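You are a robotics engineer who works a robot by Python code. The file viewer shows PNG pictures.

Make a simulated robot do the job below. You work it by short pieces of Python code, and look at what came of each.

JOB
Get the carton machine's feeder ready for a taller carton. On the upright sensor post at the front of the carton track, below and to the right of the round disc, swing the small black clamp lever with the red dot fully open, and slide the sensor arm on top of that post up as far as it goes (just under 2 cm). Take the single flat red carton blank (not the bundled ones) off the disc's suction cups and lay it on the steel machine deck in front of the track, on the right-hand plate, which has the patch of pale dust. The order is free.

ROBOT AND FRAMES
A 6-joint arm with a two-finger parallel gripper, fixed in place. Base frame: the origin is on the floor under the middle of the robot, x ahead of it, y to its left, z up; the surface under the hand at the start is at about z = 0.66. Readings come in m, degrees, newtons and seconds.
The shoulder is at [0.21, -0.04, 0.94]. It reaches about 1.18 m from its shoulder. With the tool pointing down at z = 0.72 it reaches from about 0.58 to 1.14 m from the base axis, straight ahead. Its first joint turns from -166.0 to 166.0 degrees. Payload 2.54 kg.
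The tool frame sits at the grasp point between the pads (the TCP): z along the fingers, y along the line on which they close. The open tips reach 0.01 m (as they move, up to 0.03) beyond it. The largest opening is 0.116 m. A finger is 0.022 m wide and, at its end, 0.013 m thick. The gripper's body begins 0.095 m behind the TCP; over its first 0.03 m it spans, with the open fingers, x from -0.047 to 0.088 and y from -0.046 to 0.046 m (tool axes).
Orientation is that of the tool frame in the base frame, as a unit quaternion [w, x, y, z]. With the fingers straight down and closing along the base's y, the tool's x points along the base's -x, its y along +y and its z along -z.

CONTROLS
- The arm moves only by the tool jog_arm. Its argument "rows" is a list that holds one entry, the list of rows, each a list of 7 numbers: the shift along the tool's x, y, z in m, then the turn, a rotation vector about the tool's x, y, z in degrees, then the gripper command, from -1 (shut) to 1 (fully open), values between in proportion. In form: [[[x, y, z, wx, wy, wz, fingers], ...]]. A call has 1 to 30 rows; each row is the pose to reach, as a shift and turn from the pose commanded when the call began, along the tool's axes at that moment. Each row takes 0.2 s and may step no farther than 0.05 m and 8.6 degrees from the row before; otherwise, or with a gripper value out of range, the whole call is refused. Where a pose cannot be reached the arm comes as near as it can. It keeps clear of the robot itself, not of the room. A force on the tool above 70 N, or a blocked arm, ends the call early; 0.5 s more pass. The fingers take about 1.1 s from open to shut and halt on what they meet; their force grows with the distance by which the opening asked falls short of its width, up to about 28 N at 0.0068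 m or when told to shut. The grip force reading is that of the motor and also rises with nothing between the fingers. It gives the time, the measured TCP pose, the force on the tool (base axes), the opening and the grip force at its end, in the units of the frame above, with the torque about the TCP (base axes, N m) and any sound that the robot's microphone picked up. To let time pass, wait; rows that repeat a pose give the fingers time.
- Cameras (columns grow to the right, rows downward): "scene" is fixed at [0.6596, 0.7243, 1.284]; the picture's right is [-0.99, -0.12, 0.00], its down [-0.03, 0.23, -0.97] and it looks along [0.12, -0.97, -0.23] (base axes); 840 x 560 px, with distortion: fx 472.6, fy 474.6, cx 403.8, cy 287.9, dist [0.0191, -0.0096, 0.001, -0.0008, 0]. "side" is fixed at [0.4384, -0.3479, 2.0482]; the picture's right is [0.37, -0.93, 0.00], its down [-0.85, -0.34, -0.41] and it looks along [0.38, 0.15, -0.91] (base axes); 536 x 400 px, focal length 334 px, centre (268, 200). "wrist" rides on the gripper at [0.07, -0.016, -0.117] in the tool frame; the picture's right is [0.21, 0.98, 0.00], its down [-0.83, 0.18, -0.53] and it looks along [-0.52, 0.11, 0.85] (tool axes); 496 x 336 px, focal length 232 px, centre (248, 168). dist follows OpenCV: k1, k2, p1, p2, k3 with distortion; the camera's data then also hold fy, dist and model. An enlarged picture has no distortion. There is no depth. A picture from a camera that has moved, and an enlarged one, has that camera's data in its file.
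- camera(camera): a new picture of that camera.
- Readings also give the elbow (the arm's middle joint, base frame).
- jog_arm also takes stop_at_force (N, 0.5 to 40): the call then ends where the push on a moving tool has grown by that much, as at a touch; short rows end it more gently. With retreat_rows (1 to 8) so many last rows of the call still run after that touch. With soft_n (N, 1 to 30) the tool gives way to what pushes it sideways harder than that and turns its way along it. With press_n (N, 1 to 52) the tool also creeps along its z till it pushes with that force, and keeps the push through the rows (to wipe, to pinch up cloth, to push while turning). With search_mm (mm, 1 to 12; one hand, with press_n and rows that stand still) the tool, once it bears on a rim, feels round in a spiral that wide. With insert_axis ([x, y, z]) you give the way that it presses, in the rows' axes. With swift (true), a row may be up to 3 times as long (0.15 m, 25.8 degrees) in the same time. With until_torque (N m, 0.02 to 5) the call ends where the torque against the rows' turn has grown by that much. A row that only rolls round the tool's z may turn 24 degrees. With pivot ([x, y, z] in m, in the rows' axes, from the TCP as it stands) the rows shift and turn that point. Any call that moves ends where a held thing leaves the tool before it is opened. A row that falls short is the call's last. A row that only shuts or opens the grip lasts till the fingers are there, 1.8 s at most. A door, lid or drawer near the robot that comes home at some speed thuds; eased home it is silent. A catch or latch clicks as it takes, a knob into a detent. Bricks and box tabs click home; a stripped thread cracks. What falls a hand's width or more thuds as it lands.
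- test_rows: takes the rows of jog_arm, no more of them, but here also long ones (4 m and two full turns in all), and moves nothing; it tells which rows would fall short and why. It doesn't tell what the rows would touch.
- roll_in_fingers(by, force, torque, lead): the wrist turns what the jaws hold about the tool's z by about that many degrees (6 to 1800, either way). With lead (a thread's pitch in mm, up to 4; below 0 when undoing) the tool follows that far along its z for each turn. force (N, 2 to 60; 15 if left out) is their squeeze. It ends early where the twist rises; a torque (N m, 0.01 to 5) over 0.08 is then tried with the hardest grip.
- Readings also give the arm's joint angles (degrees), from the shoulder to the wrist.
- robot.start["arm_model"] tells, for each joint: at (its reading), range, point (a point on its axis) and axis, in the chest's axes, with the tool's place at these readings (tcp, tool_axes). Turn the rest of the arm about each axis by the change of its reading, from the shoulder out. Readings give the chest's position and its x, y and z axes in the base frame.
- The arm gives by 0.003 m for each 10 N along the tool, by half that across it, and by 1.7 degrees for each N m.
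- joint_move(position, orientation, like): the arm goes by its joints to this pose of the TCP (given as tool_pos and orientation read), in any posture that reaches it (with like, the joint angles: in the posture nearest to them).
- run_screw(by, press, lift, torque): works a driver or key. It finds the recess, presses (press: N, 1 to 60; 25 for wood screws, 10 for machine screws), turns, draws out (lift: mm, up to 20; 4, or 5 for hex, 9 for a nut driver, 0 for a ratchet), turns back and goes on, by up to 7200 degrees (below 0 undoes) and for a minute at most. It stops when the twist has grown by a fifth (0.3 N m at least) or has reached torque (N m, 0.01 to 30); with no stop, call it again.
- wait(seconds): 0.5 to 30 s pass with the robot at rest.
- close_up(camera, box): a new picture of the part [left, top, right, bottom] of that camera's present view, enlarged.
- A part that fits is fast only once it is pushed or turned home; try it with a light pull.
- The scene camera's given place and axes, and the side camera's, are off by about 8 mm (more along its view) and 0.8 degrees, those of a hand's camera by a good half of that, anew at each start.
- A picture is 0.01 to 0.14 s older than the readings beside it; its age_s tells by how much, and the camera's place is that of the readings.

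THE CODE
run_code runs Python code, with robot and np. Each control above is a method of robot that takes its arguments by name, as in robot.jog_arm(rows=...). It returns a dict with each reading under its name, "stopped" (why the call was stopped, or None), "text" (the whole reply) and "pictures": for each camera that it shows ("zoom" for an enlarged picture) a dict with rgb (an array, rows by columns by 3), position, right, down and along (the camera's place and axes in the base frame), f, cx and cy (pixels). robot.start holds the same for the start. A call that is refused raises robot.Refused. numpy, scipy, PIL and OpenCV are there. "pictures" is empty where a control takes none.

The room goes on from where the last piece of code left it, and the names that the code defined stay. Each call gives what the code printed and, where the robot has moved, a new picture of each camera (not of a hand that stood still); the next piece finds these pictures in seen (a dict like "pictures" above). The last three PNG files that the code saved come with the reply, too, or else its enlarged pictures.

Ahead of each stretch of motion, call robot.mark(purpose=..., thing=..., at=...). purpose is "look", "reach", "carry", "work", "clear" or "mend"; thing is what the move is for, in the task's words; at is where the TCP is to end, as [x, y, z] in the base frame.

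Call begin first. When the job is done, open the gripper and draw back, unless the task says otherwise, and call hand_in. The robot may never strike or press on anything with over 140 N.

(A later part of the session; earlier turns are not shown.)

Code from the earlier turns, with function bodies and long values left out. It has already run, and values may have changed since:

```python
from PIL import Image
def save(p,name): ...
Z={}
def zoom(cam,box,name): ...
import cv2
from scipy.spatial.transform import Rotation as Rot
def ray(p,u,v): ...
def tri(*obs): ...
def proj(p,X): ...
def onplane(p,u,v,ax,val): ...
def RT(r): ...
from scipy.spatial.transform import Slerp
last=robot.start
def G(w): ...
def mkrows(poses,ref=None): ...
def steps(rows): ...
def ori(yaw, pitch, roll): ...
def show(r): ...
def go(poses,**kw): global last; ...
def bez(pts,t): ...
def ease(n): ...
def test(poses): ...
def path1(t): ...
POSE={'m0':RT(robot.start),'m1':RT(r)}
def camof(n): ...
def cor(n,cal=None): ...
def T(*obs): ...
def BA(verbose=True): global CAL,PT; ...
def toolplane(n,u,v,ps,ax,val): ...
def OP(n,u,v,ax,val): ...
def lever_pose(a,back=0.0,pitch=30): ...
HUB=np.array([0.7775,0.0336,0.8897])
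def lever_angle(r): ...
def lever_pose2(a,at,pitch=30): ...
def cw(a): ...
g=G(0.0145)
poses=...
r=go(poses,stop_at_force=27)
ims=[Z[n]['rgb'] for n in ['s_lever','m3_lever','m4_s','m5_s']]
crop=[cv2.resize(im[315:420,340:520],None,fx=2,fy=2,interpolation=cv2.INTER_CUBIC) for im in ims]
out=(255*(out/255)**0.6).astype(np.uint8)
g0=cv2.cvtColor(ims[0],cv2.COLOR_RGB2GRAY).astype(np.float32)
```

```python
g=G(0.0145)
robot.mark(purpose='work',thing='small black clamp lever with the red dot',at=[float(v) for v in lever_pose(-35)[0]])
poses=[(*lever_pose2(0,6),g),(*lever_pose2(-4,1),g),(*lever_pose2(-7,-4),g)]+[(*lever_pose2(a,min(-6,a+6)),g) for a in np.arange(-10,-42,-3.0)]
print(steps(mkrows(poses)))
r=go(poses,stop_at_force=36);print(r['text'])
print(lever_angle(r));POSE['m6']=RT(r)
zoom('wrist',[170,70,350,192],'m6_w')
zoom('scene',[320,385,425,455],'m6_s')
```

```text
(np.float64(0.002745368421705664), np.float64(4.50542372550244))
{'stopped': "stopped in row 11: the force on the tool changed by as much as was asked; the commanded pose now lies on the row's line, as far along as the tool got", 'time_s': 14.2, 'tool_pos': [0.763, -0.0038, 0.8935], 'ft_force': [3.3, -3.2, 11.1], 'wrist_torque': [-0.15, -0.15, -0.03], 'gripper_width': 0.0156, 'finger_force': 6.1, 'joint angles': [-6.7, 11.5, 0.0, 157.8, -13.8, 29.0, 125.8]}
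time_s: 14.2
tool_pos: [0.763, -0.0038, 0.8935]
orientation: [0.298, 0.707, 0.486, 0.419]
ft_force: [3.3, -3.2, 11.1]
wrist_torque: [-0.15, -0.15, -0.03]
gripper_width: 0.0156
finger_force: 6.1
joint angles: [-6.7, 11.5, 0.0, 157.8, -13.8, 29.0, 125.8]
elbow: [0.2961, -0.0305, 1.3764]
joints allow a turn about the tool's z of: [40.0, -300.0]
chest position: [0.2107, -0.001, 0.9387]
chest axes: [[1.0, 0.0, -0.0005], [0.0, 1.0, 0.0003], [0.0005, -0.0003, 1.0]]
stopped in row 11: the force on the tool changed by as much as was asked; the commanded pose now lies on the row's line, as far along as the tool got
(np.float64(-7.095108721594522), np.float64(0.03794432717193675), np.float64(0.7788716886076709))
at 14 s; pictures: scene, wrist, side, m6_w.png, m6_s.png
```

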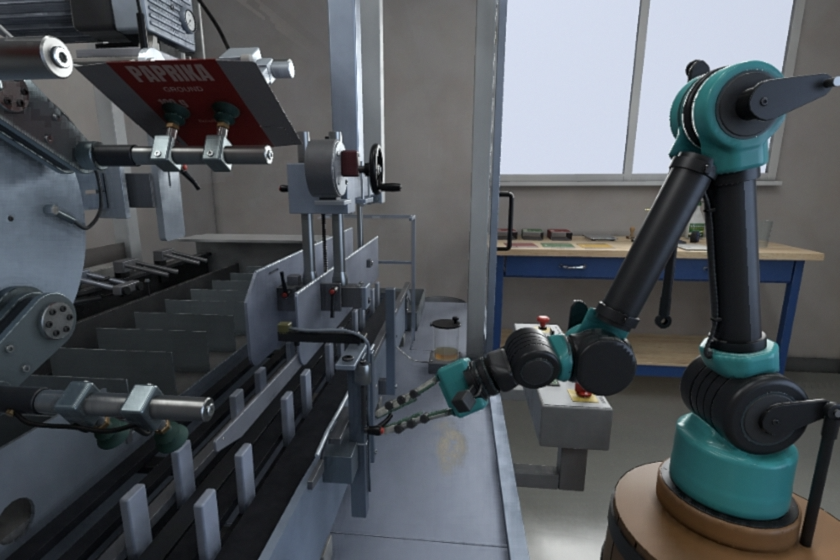

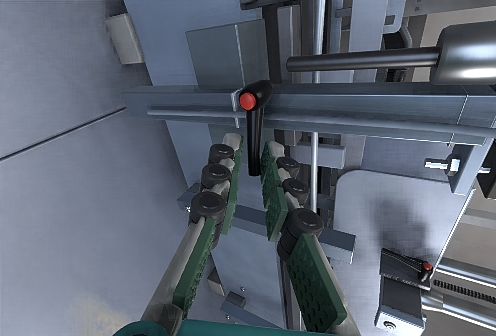

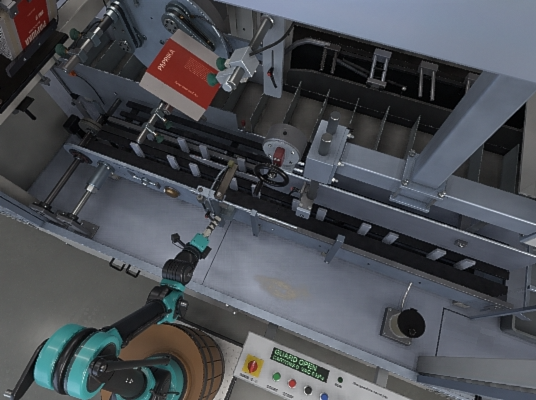

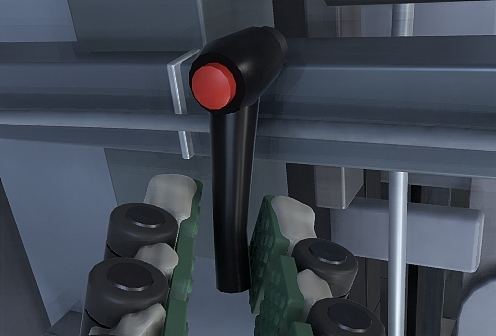

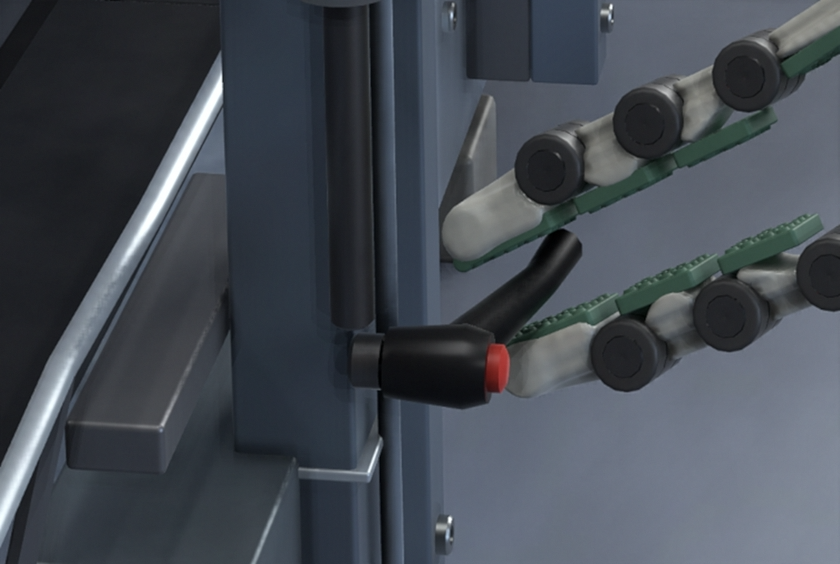

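```python
zoom('scene',[375,405,402,423],'m6_tip')
names=['s_lever','m3_lever','m4_s','m5_s','m6_s']
def edge(im,xs,y0,y1):
    g=cv2.cvtColor(im,cv2.COLOR_RGB2GRAY).astype(float);out=[]
    for x in xs:
        c=g[y0:y1,x-1:x+2].mean(1);d=-np.diff(c);d=np.clip(d,0,None);k=d.argmax();w=d[max(0,k-2):k+3]
        out.append(y0+(w*np.arange(max(0,k-2),max(0,k-2)+len(w))).sum()/w.sum())
    return np.array(out)
for n in names: print(n,edge(Z[n]['rgb'],[556,560,564,568,574,578],220,250), 'shaft top',edge(Z[n]['rgb'],[480,490,500,510],275,320))
crop=[cv2.resize(Z[n]['rgb'][215:335,470:600],None,fx=3,fy=3,interpolation=cv2.INTER_CUBIC) for n in ['s_lever','m5_s','m6_s']]
out=np.hstack(crop).astype(float);out=(255*(out/255)**0.6).astype(np.uint8)
for yy in range(0,out.shape[0],30): out[yy,::4]=(255,255,0)
Image.fromarray(out).save('cmp.png')
zoom('wrist',[215,70,300,127],'m6_hub')
```

```text
s_lever [228.2394 227.7598 227.9293 229.6339 239.0638 238.9314] shaft top [301.0573 293.638  286.1494 278.7062]
m3_lever [237.3636 232.6519 228.0051 229.6333 240.0745 238.9405] shaft top [300.8876 293.3642 286.0681 278.4673]
m4_s [235.6585 230.5045 228.196  229.705  240.9691 238.9692] shaft top [300.902  293.3648 285.962  278.6395]
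m5_s [228.3292 227.7675 227.961  229.626  241.0101 238.9583] shaft top [300.9128 293.4059 286.1848 278.7413]
m6_s [229.2326 228.1571 228.0935 229.8976 240.0938 238.9948] shaft top [300.9821 293.3988 286.1657 278.71  ]
at 14 s; pictures: m6_tip.png, cmp.png, m6_hub.png
```

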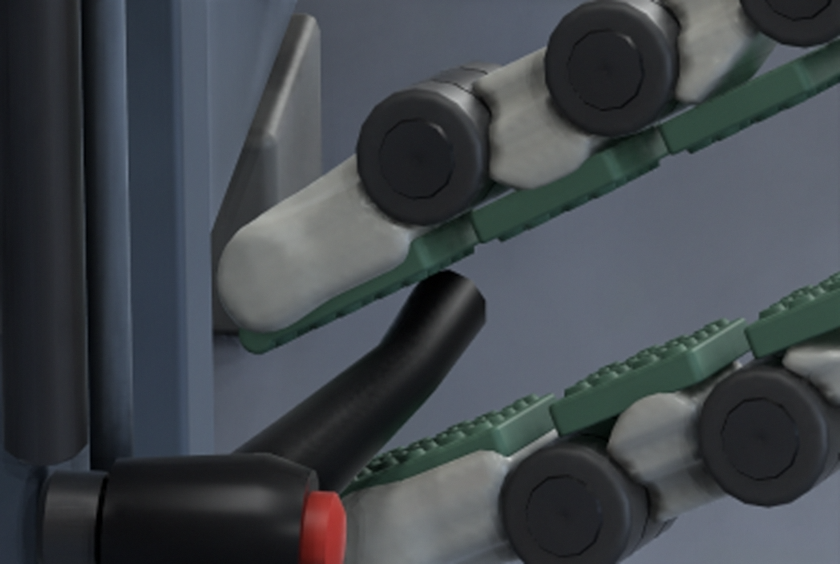

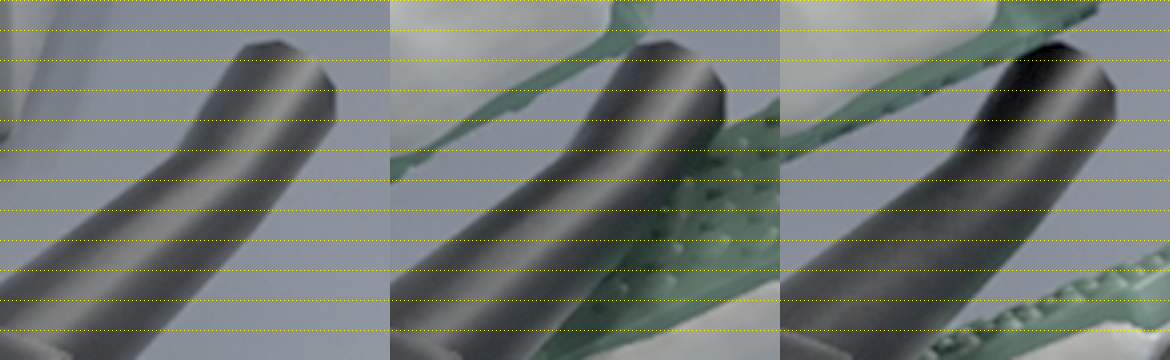

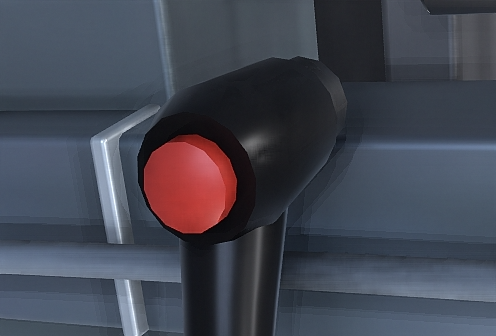

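```python
g=G(0.0145)
robot.mark(purpose='work',thing='small black clamp lever with the red dot',at=[float(v) for v in lever_pose(45)[0]])
poses=[(*lever_pose2(-5,-9),g),(*lever_pose2(-3,-3),g),(*lever_pose2(0,3),g)]
print(steps(mkrows(poses)))
r=go(poses)
poses=[(*lever_pose2(a,max(5,a-10)),g) for a in np.arange(3,50,2.5)]
print(steps(mkrows(poses)))
r=go(poses,stop_at_force=40);print(r['text'])
print(lever_angle(r));POSE['m7']=RT(r)
zoom('wrist',[170,70,350,192],'m7_w')
zoom('scene',[320,385,425,455],'m7_s')
```

```text
(np.float64(0.0022264275947515948), np.float64(7.393973298399195))
{'stopped': None, 'time_s': 15.7, 'tool_pos': [0.7604, -0.0027, 0.8983], 'ft_force': [0.2, 0.0, 0.0], 'wrist_torque': [-0.03, 0.02, 0.01], 'gripper_width': 0.0144, 'finger_force': 0.0, 'joint angles': [-5.8, 9.2, 0.0, 154.7, -8.7, 30.7, 103.8]}
(np.float64(0.0032720962729062813), np.float64(2.4674158331131077))
{'stopped': "stopped in row 11: the force on the tool changed by as much as was asked; the commanded pose now lies on the row's line, as far along as the tool got", 'time_s': 18.4, 'tool_pos': [0.7626, -0.0022, 0.899], 'ft_force': [-6.7, -3.6, -8.1], 'wrist_torque': [0.03, 0.09, -0.1], 'gripper_width': 0.015, 'finger_force': 2.5, 'joint angles': [-6.5, 8.3, 0.0, 152.8, -11.5, 32.1, 98.2]}
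time_s: 18.4
tool_pos: [0.7626, -0.0022, 0.899]
orientation: [0.363, 0.591, 0.642, 0.327]
ft_force: [-6.7, -3.6, -8.1]
wrist_torque: [0.03, 0.09, -0.1]
gripper_width: 0.015
finger_force: 2.5
joint angles: [-6.5, 8.3, 0.0, 152.8, -11.5, 32.1, 98.2]
elbow: [0.2748, -0.0312, 1.3819]
joints allow a turn about the tool's z of: [70.0, -270.0]
chest position: [0.2111, -0.001, 0.9386]
chest axes: [[1.0, 0.0001, -0.001], [-0.0001, 1.0, 0.0004], [0.001, -0.0004, 1.0]]
stopped in row 11: the force on the tool changed by as much as was asked; the commanded pose now lies on the row's line, as far along as the tool got
(np.float64(-0.1722118399724785), np.float64(0.03596570278493824), np.float64(0.77794471370594))
at 18 s; pictures: scene, wrist, side, m7_w.png, m7_s.png
```

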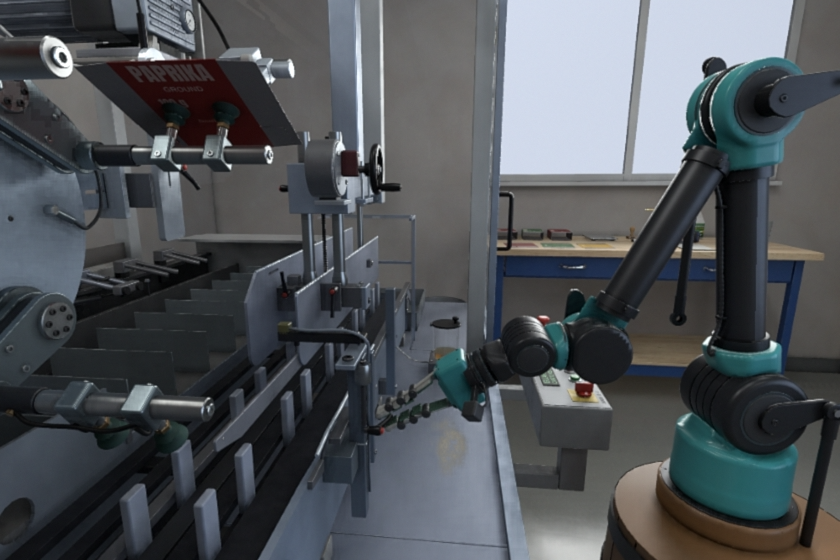

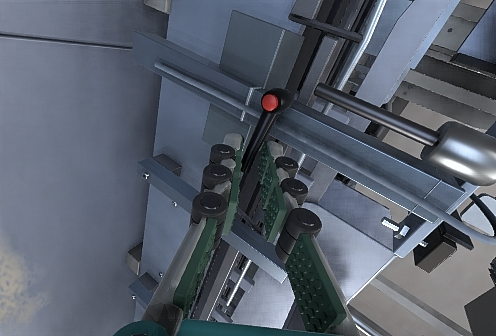

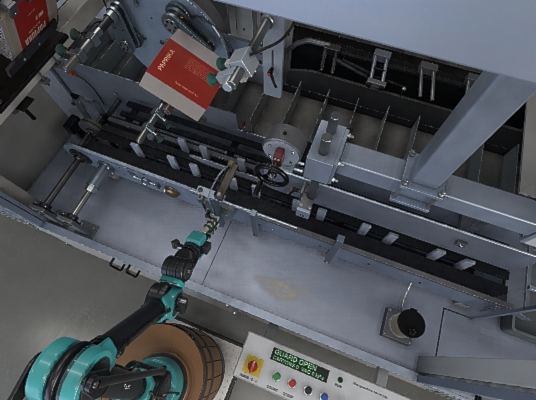

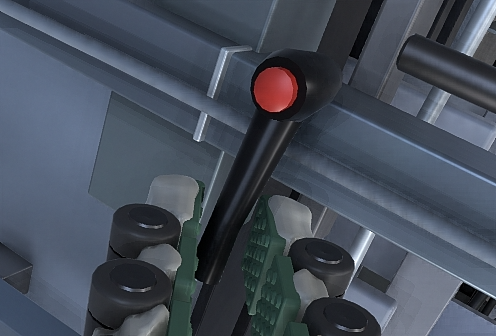

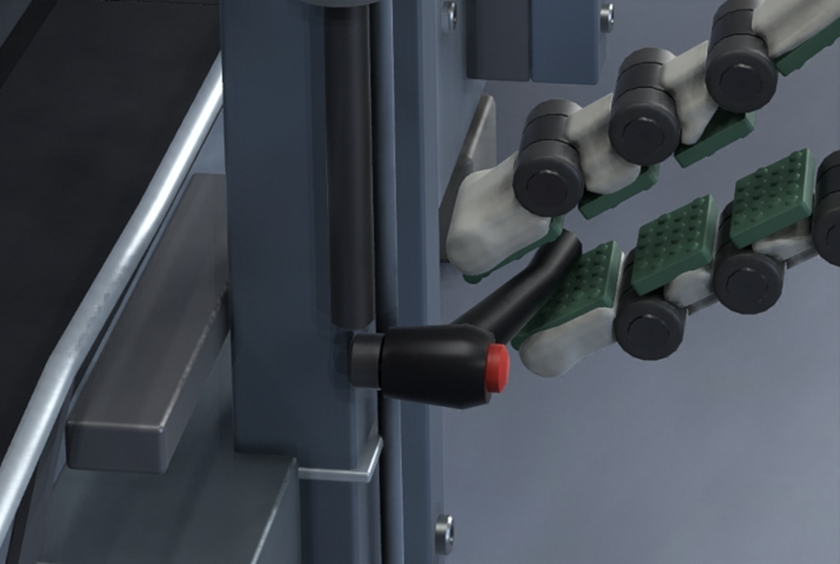

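```python
print('m7',edge(Z['m7_s']['rgb'],[556,560,564,568,574,578],220,250), 'shaft top',edge(Z['m7_s']['rgb'],[480,490,500,510],275,320))
zoom('side',[20,100,220,250],'sv1')
zoom('side',[230,110,430,260],'sv2')
zoom('scene',[220,200,430,340],'sv3')
```

```text
m7 [237.6353 233.4966 227.9803 229.6281 242.9457 238.9632] shaft top [300.9816 293.2927 286.0391 278.5493]
at 18 s; pictures: sv1.png, sv2.png, sv3.png
```

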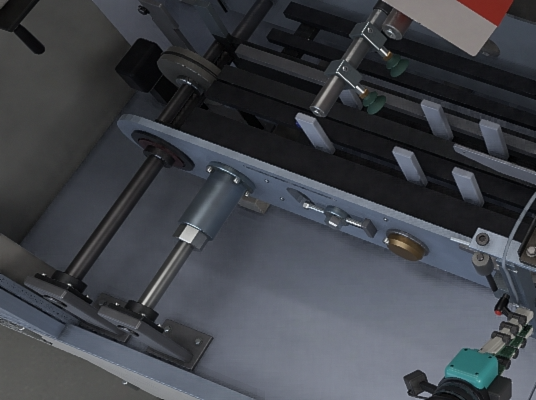

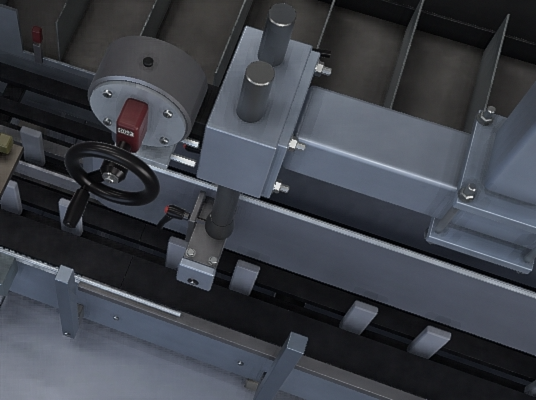

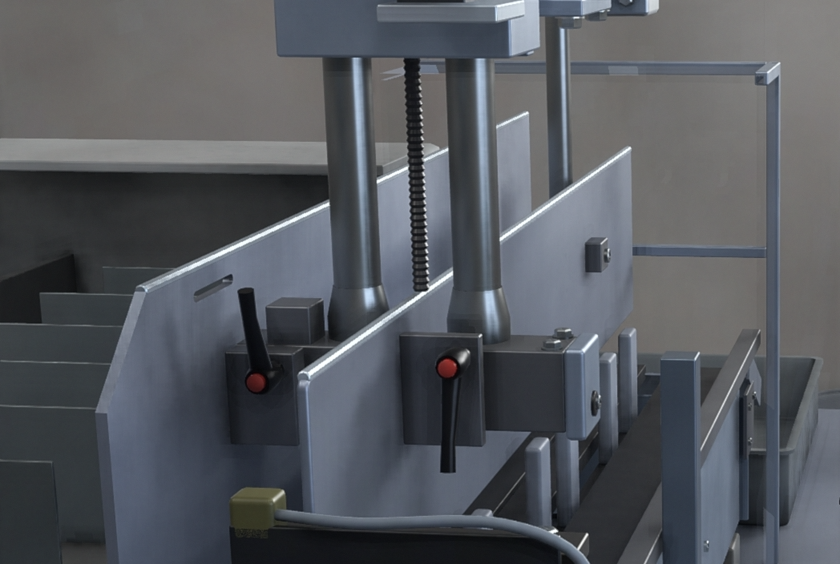

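```python
zoom('side',[180,0,380,150],'sv4')
zoom('scene',[0,120,270,300],'sv5')
zoom('scene',[290,330,420,530],'sv6')
```

```text
at 18 s; pictures: sv4.png, sv5.png, sv6.png
```

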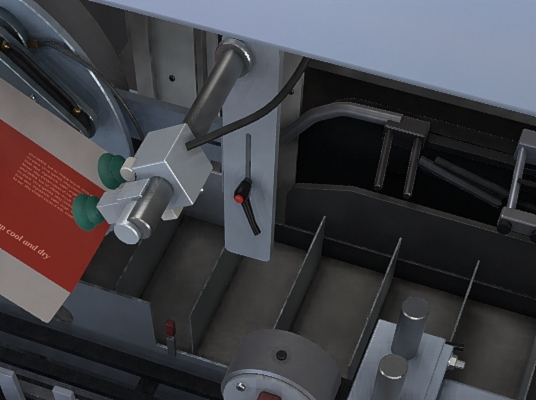

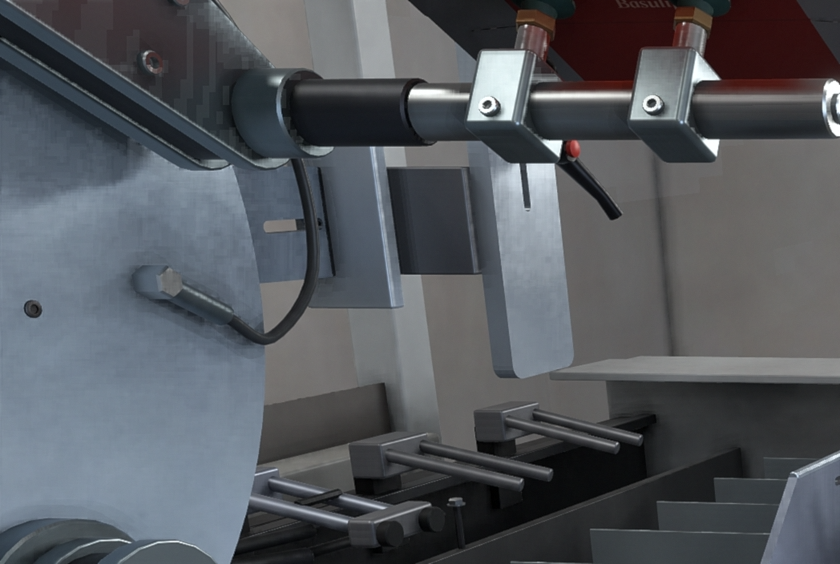

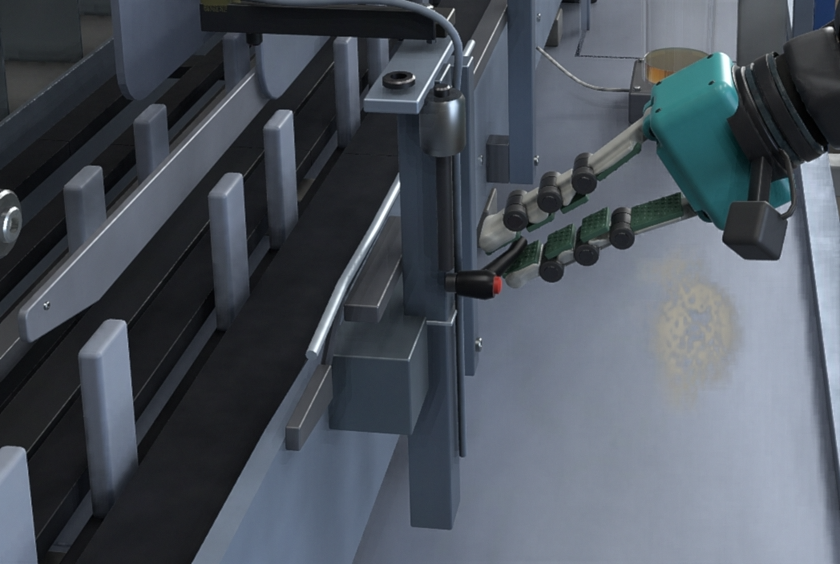

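```python
robot.mark(purpose='work',thing='small black clamp lever with the red dot',at=[0.763,-0.002,0.915])
Rc,pc=RT(last)
poses=[(pc+np.array([0.0,0.0,0.015])*t,Rc,G(0.0125)) for t in np.linspace(0.125,1,8)]
poses+=[poses[-1]]*2
CMD=poses[-1]
r=go(poses);print(r['text'])
print(lever_angle(r));POSE['m8']=RT(r)
zoom('wrist',[170,70,350,192],'m8_w')
zoom('scene',[320,385,425,455],'m8_s')
print('m8',edge(Z['m8_s']['rgb'],[556,560,564,568,574,578],220,250), 'shaft top',edge(Z['m8_s']['rgb'],[480,490,500,510],275,320))
```

```text
{'stopped': None, 'time_s': 20.6, 'tool_pos': [0.7644, -0.0024, 0.9047], 'ft_force': [-3.8, -2.4, -60.1], 'wrist_torque': [0.47, 0.47, -0.04], 'gripper_width': 0.0231, 'finger_force': 28.4, 'joint angles': [-6.1, 6.9, 0.0, 150.7, -9.7, 32.7, 97.1]}
time_s: 20.6
tool_pos: [0.7644, -0.0024, 0.9047]
orientation: [0.354, 0.595, 0.642, 0.328]
ft_force: [-3.8, -2.4, -60.1]
mean force: [-3.82, -2.56, -60.04]
wrist_torque: [0.47, 0.47, -0.04]
gripper_width: 0.0231
finger_force: 28.4
joint angles: [-6.1, 6.9, 0.0, 150.7, -9.7, 32.7, 97.1]
elbow: [0.2635, -0.0356, 1.3801]
joints allow a turn about the tool's z of: [70.0, -270.0]
chest position: [0.2119, -0.0007, 0.9385]
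chest axes: [[1.0, 0.0, -0.0023], [0.0, 1.0, 0.0004], [0.0023, -0.0004, 1.0]]
(np.float64(8.517929636892369), np.float64(0.0364034922822878), np.float64(0.7796212745811434))
m8 [228.1397 227.7294 227.9333 229.6695 239.9184 238.8936] shaft top [301.0291 293.3133 286.1397 278.6869]
at 21 s; pictures: scene, wrist, side, m8_w.png, m8_s.png
```

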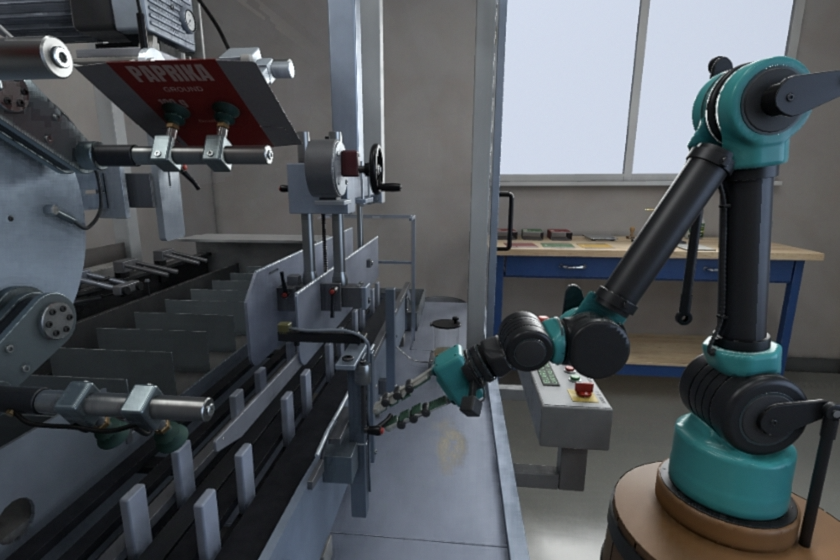

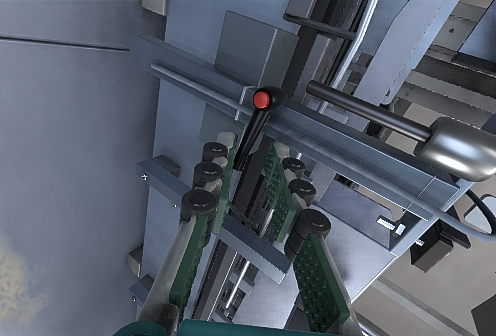

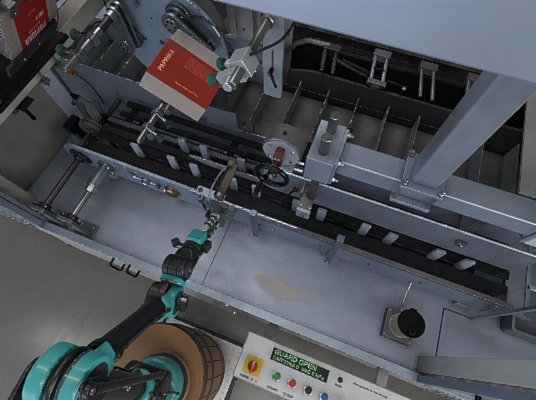

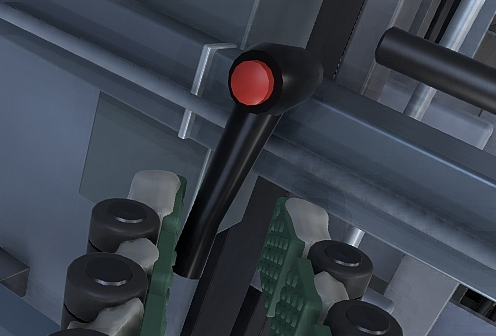

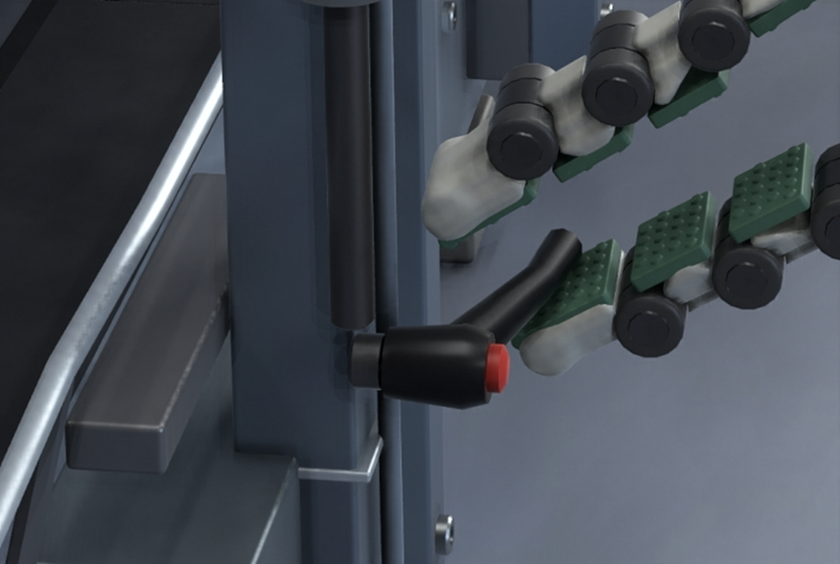

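```python
robot.mark(purpose='work',thing='small black clamp lever with the red dot',at=[float(v) for v in lever_pose(-45)[0]])
ref=(CMD[1],CMD[0]+np.array([0.0015,0.0005,0.0015]))
Pn,Rn=lever_pose2(-4,-2);sl=Slerp([0,1],Rot.from_matrix([ref[0],Rn]))
poses=[(ref[1]+(Pn-ref[1])*t,sl(t*t).as_matrix(),G(0.0145)) for t in ease(5)]
rows=mkrows(poses,ref);print(steps(rows))
last=r=robot.jog_arm(rows=[rows]);show(r);print(lever_angle(r))
poses=[(*lever_pose2(a,min(-3,a+16)),G(0.0145)) for a in np.arange(-7,-56,-2.5)]
print(steps(mkrows(poses)))
r=go(poses,stop_at_force=40);print(r['text'])
print(lever_angle(r));POSE['m9']=RT(r)
zoom('wrist',[170,70,350,192],'m9_w')
zoom('scene',[320,385,425,455],'m9_s')
```

```text
(np.float64(0.004897102577526601), np.float64(4.143112208183995))
{'stopped': None, 'time_s': 22.5, 'tool_pos': [0.759, -0.0041, 0.8994], 'ft_force': [-0.6, -0.1, -1.7], 'wrist_torque': [0.01, 0.05, 0.0], 'gripper_width': 0.015, 'finger_force': 1.1, 'joint angles': [-5.7, 9.3, 0.0, 155.1, -9.5, 29.9, 108.4]}
(np.float64(1.282278093397618), np.float64(0.037637976911237644), np.float64(0.7746695709932797))
(np.float64(0.006074314485273246), np.float64(2.2638030950533303))
{'stopped': "stopped in row 11: the force on the tool changed by as much as was asked; the commanded pose now lies on the row's line, as far along as the tool got", 'time_s': 25.4, 'tool_pos': [0.7639, -0.0048, 0.8923], 'ft_force': [5.2, -4.1, 16.2], 'wrist_torque': [-0.11, -0.18, 0.03], 'gripper_width': 0.0143, 'finger_force': 7.8, 'joint angles': [-6.5, 11.9, 0.0, 157.9, -13.0, 29.1, 120.1]}
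time_s: 25.4
tool_pos: [0.7639, -0.0048, 0.8923]
orientation: [0.313, 0.685, 0.518, 0.406]
ft_force: [5.2, -4.1, 16.2]
wrist_torque: [-0.11, -0.18, 0.03]
gripper_width: 0.0143
finger_force: 7.8
joint angles: [-6.5, 11.9, 0.0, 157.9, -13.0, 29.1, 120.1]
elbow: [0.2992, -0.0302, 1.3758]
joints allow a turn about the tool's z of: [50.0, -290.0]
chest position: [0.2112, 0.0003, 0.9384]
chest axes: [[1.0, 0.0001, -0.0005], [-0.0001, 1.0, 0.0004], [0.0005, -0.0004, 1.0]]
stopped in row 11: the force on the tool changed by as much as was asked; the commanded pose now lies on the row's line, as far along as the tool got
(np.float64(-8.76357481442145), np.float64(0.03900278006871992), np.float64(0.7797431755158674))
at 25 s; pictures: scene, wrist, side, m9_w.png, m9_s.png
```

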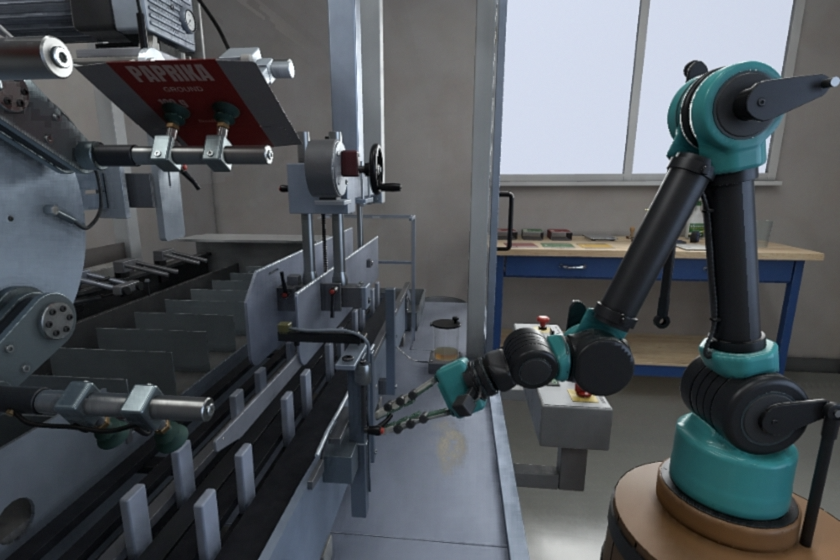

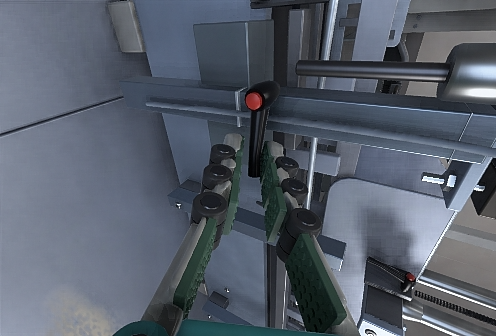

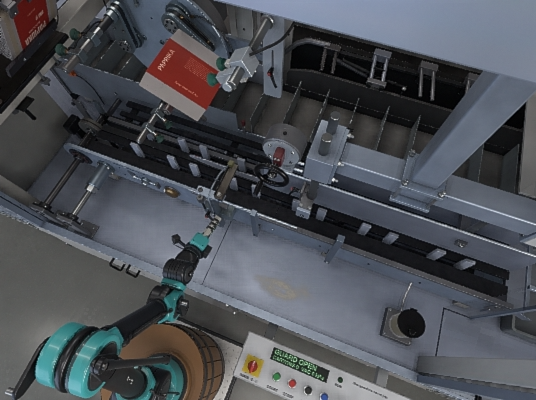

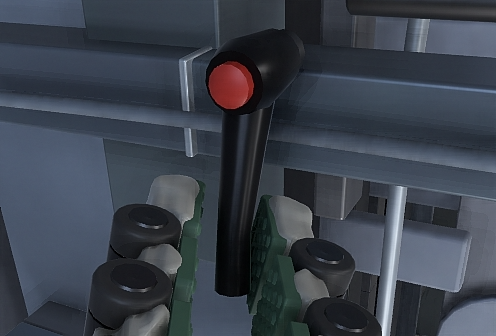

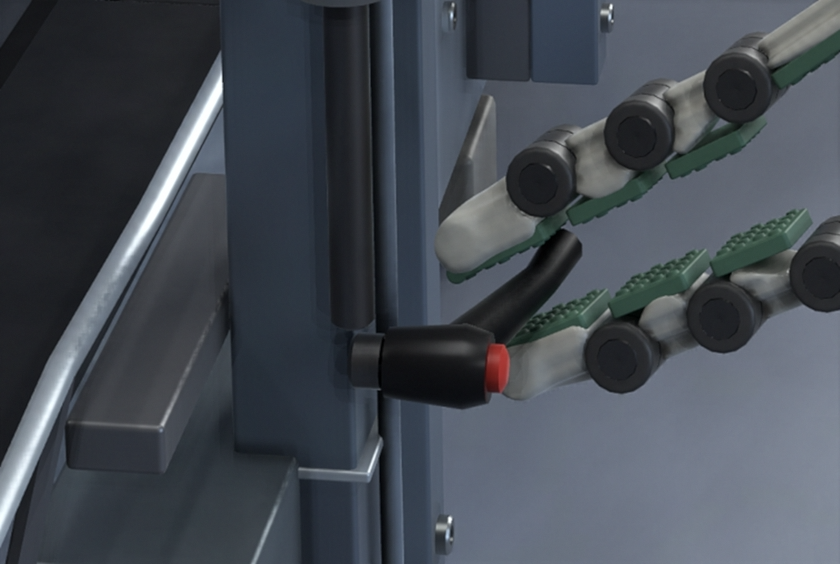

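```python
robot.mark(purpose='work',thing='small black clamp lever with the red dot',at=[0.763,-0.004,0.878])
Rc,pc=RT(last)
poses=[(pc+np.array([0.0,0.0,-0.011])*t,Rc,G(0.0125)) for t in np.linspace(1/6,1,6)]
poses+=[poses[-1]]*2
r=go(poses);print(r['text'])
print(lever_angle(r));POSE['m10']=RT(r)
zoom('wrist',[170,70,350,192],'m10_w')
zoom('scene',[320,385,425,455],'m10_s')
print(edge(Z['m10_s']['rgb'],[556,560,564,568,574,578],220,250), 'shaft top',edge(Z['m10_s']['rgb'],[480,490,500,510],275,320))
```

```text
{'stopped': None, 'time_s': 27.1, 'tool_pos': [0.7636, -0.0037, 0.8867], 'ft_force': [7.6, -7.6, 36.2], 'wrist_torque': [-0.17, -0.41, 0.07], 'gripper_width': 0.0143, 'finger_force': 17.9, 'joint angles': [-6.5, 13.9, 0.0, 160.4, -13.4, 28.3, 120.1]}
time_s: 27.1
tool_pos: [0.7636, -0.0037, 0.8867]
orientation: [0.318, 0.682, 0.516, 0.409]
ft_force: [7.6, -7.6, 36.2]
mean force: [7.33, -5.94, 39.14]
wrist_torque: [-0.17, -0.41, 0.07]
gripper_width: 0.0143
finger_force: 17.9
joint angles: [-6.5, 13.9, 0.0, 160.4, -13.4, 28.3, 120.1]
elbow: [0.315, -0.0298, 1.3725]
joints allow a turn about the tool's z of: [50.0, -290.0]
chest position: [0.2104, -0.0005, 0.9391]
chest axes: [[1.0, -0.0001, 0.0001], [0.0001, 1.0, 0.0005], [-0.0001, -0.0005, 1.0]]
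(np.float64(-16.8145663601944), np.float64(0.03918532718554507), np.float64(0.7795523657586381))
[235.6842 233.6818 246.2759 235.2784 229.9944 226.411 ] shaft top [289.0985 282.65   298.2039 292.3333]
at 27 s; pictures: scene, wrist, side, m10_w.png, m10_s.png
```

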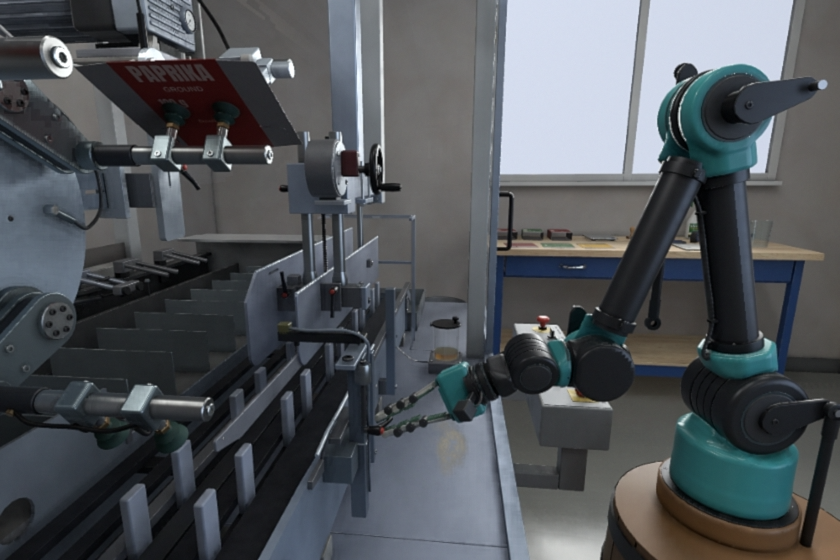

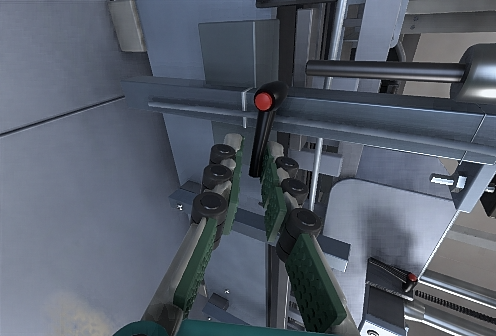

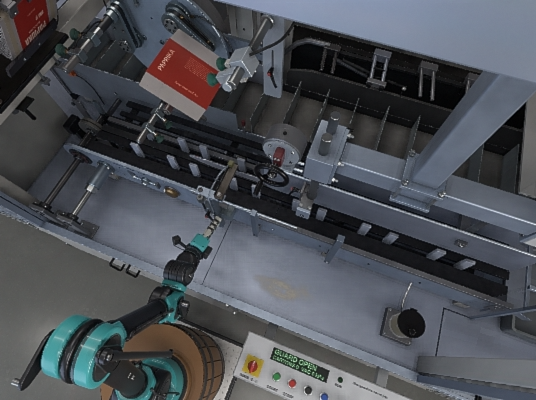

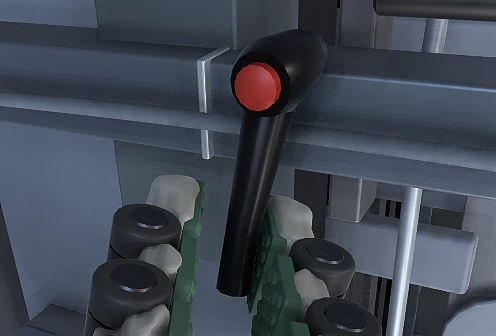

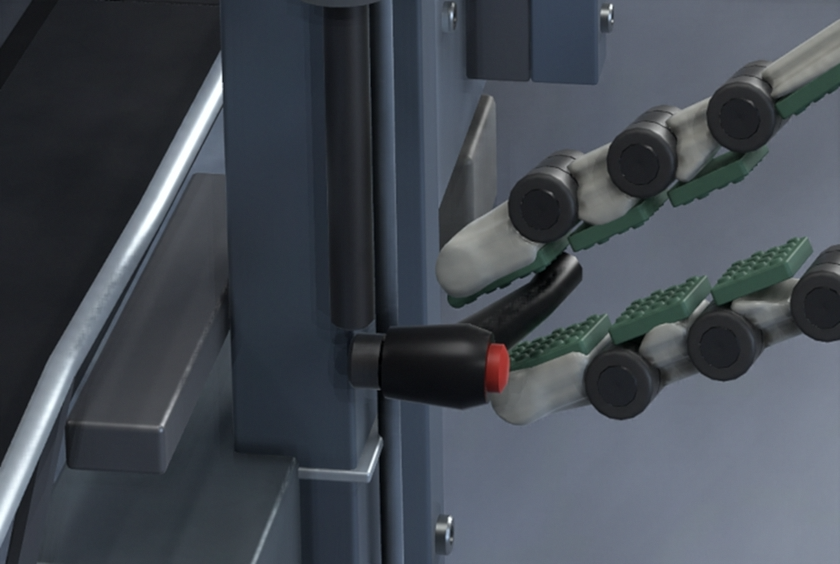

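```python
Rc,pc=RT(last)
from scipy.optimize import brentq
hv=lambda a:np.array([-0.2,-np.cos(np.radians(a)),np.sin(np.radians(a))])
at0=brentq(lambda a:Rc[:,1]@hv(a),-60,30);z0=Rc[:,2]
yaw0=np.degrees(np.arctan2(z0[1],z0[0]));pit0=np.degrees(np.arcsin(-z0[2]));print(at0,yaw0,pit0)
a0,rho0,x0=lever_angle(last);F0=np.array([7.4,-6.5,38.0])
def model(b):
    yw=np.radians(yaw0+(20-yaw0)*np.sin(np.radians(min(b,90))));pt=np.radians(pit0+3*min(1,b/60))
    z=np.array([np.cos(pt)*np.cos(yw),np.cos(pt)*np.sin(yw),-np.sin(pt)])
    y=-np.cross(z,hv(at0-b));y/=np.linalg.norm(y);Rm=np.array([np.cross(y,z),y,z]).T
    a=np.radians(a0-b);rho=rho0-0.001*min(1,b/30)
    c=np.array([x0-0.001*min(1,b/60),HUB[1]-rho*np.cos(a),HUB[2]+rho*np.sin(a)])
    F=Rot.from_euler('x',b,degrees=True).apply(F0)
    defl=0.00017*F+0.0001*(F@z)*z
    return c-0.018*z-defl,Rm,G(0.0125)
ref=(model(0)[1],model(0)[0])
bs=np.arange(1,31)*3.4
poses=[model(b) for b in bs];rows=mkrows(poses,ref);print(steps(rows))
for b in [0,30,60,90,102]: print(b,model(b)[0],model(b)[1][:,1],Rot.from_euler('x',b,degrees=True).apply(F0))
print(robot.test_rows(rows=[rows])['text'])
print('lever tip now',OP('m10_s',566,266,0,0.7754))
```

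```text
-11.52168993251218 -0.7541988200013189 27.585681955964347
(np.float64(0.0023582527407921116), np.float64(3.6427023278849173))
0 [ 0.7633 -0.0026  0.8797] [ 0.4438 -0.2651  0.856 ] [ 7.4 -6.5 38. ]
30 [0.7633 0.0092 0.865 ] [ 0.4522 -0.6559  0.6044] [  7.4    -24.6292  29.659 ]
60 [0.7633 0.0267 0.8589] [ 0.4063 -0.8889  0.2114] [  7.4    -36.159   13.3708]
90 [0.7629 0.0459 0.8633] [ 0.1988 -0.9516 -0.2346] [  7.4 -38.   -6.5]
102 [0.7625 0.0527 0.868 ] [ 0.0721 -0.9087 -0.4112] [  7.4    -35.8182 -14.2586]
would fall short: row 30 (row 30: joint 6 at its end (1 is at the shoulder); short by 0.003 m and 4.0 degrees; another posture of the arm reaches the last pose)
lever tip now [ 0.7754 -0.013   0.8871]
at 27 s; pictures: scene, wrist, side
```

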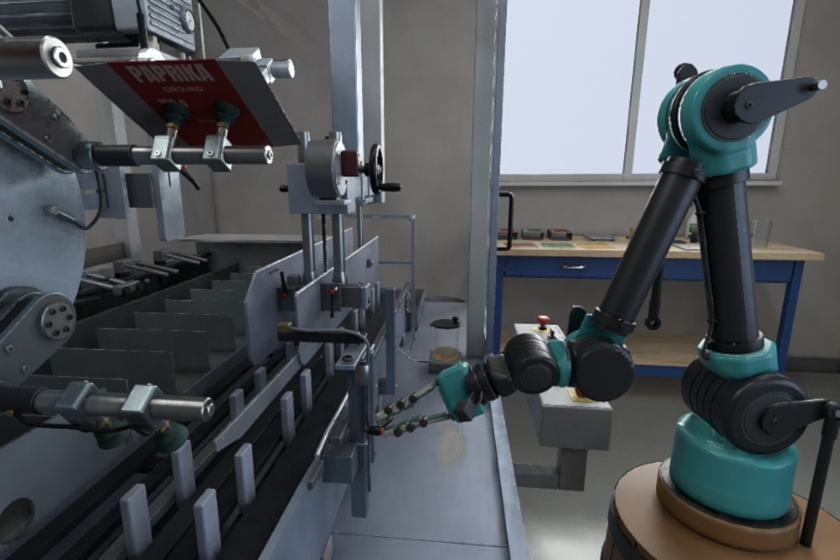

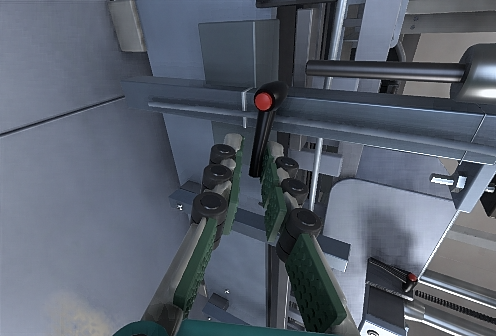

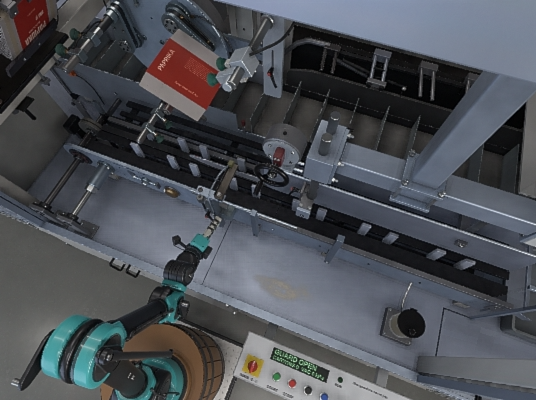

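```python
robot.mark(purpose='work',thing='small black clamp lever with the red dot',at=[float(v) for v in model(85)[0]])
last=r=robot.jog_arm(rows=[rows[:29]],stop_at_force=18);print(r['text'])
print(lever_angle(r));POSE['m11']=RT(r)
zoom('wrist',[170,70,350,192],'m11_w')
zoom('scene',[320,395,440,475],'m11_s')
```

```text
time_s: 32.0
tool_pos: [0.7646, 0.0274, 0.8582]
orientation: [-0.053, 0.852, 0.184, 0.488]
ft_force: [3.8, -7.2, -0.4]
wrist_torque: [0.04, 0.0, -0.11]
gripper_width: 0.0136
finger_force: 4.3
joint angles: [-0.2, 18.3, 0.0, 162.9, 27.3, 35.6, 141.6]
elbow: [0.3488, -0.0408, 1.3639]
joints allow a turn about the tool's z of: [30.0, -310.0]
chest position: [0.2118, -0.0004, 0.9379]
chest axes: [[1.0, 0.0001, -0.0008], [-0.0001, 1.0, 0.0006], [0.0008, -0.0006, 1.0]]
stopped in row 22: the force on the tool changed by as much as was asked; the commanded pose now lies on the row's line, as far along as the tool got
(np.float64(-88.11289452571908), np.float64(0.04085402946520827), np.float64(0.7792064496014341))
at 32 s; pictures: scene, wrist, side, m11_w.png, m11_s.png
```

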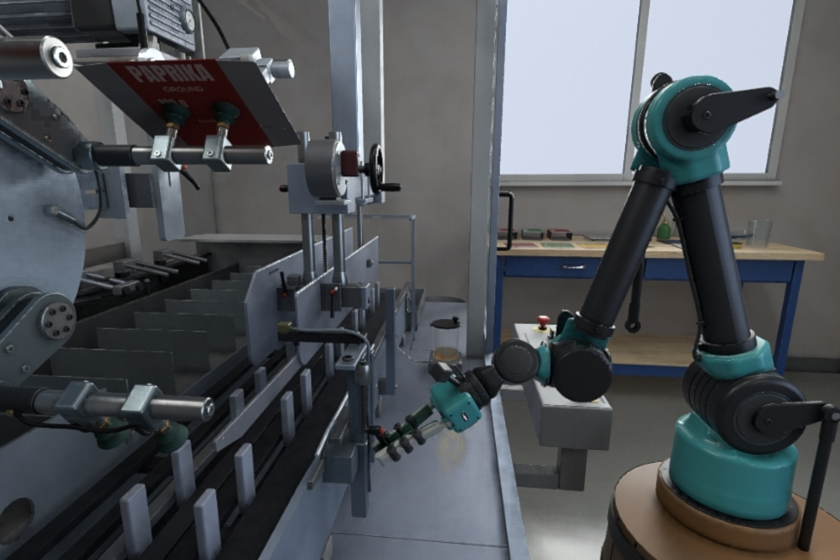

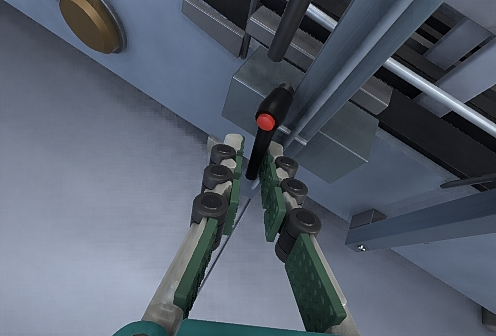

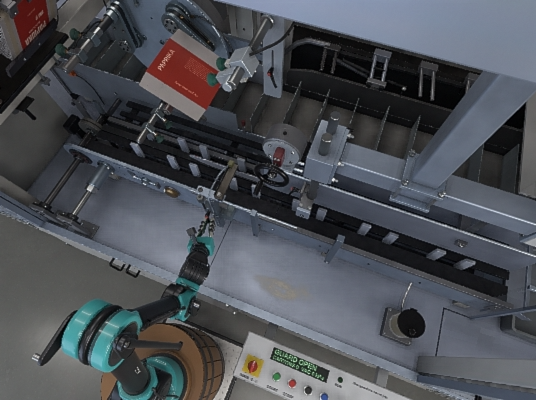

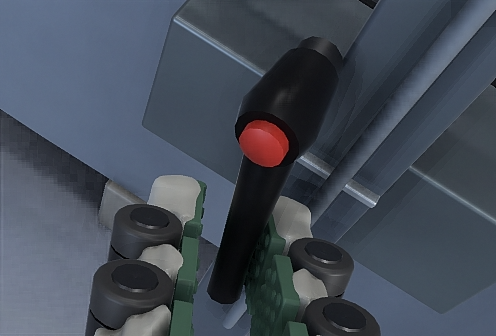

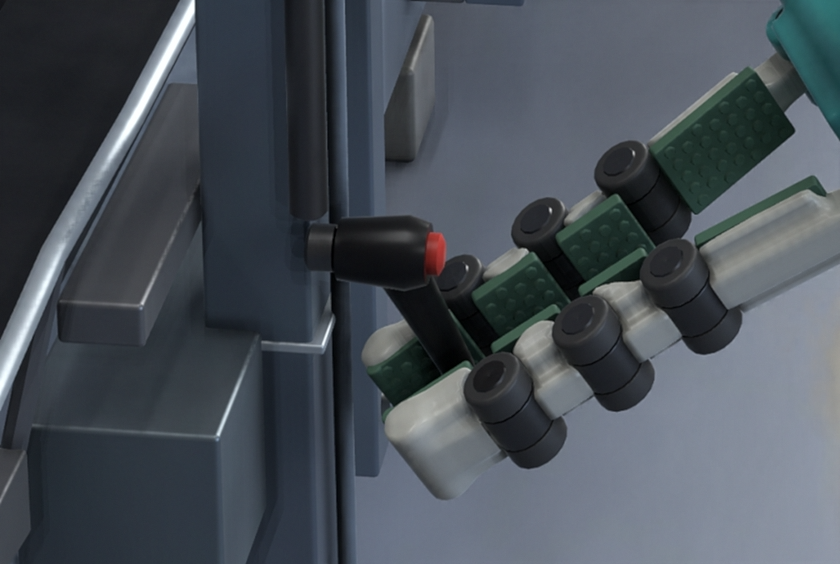

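```python
def lang(n,tip,dot):
    t=OP(n,*tip,0,0.7754);d=OP(n,*dot,0,0.7813)
    return t,d,np.degrees(np.arctan2(t[2]-d[2],d[1]-t[1])),np.hypot(t[2]-d[2],d[1]-t[1])
print(lang('m2_w',(203,276),(241,86)))
print(lang('m9_w',(231,291),(228,87)))
print(lang('m10_w',(232,291),(255,88)))
print(lang('m11_w',(224,293),(263,146)))
R,p=POSE['m11']
for a in [-65,-70,-75,-80,-85,-90]:
    t=np.array([0.7754,0.0336-0.0473*np.cos(np.radians(a)),0.8895+0.0473*np.sin(np.radians(a))]);print(a,proj(cor('m11_w'),t),R.T@(t-p))
print(proj(cor('m11_w'),PT['dot']))
zoom('side',[195,195,235,235],'m11_d')
```

```text
(array([ 0.7754, -0.0139,  0.8914]), array([0.7813, 0.0336, 0.8895]), np.float64(2.3347312241578604), np.float64(0.04752784702298901))
(array([ 0.7754, -0.0146,  0.8909]), array([0.7813, 0.0326, 0.8893]), np.float64(1.995176928684023), np.float64(0.04722036442530544))
(array([ 0.7754, -0.0153,  0.8845]), array([0.7813, 0.0327, 0.8886]), np.float64(-4.888345694555001), np.float64(0.04813588833633102))
(array([0.7754, 0.0219, 0.8382]), array([0.7813, 0.0322, 0.8864]), np.float64(-77.9259917154676), np.float64(0.04926533395482114))
-65 [262.6719 298.0129] [-0.0085  0.0157  0.011 ]
-70 [247.2729 292.1007] [-0.0089  0.012   0.0129]
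-75 [232.1128 285.4882] [-0.0089  0.0083  0.0146]
-80 [217.2148 278.2013] [-0.0086  0.0044  0.0161]
-85 [202.6014 270.2621] [-0.008   0.0006  0.0175]
-90 [188.2948 261.6894] [-0.0071 -0.0032  0.0187]
[262.0682 132.183 ]
at 32 s; pictures: m11_d.png
```

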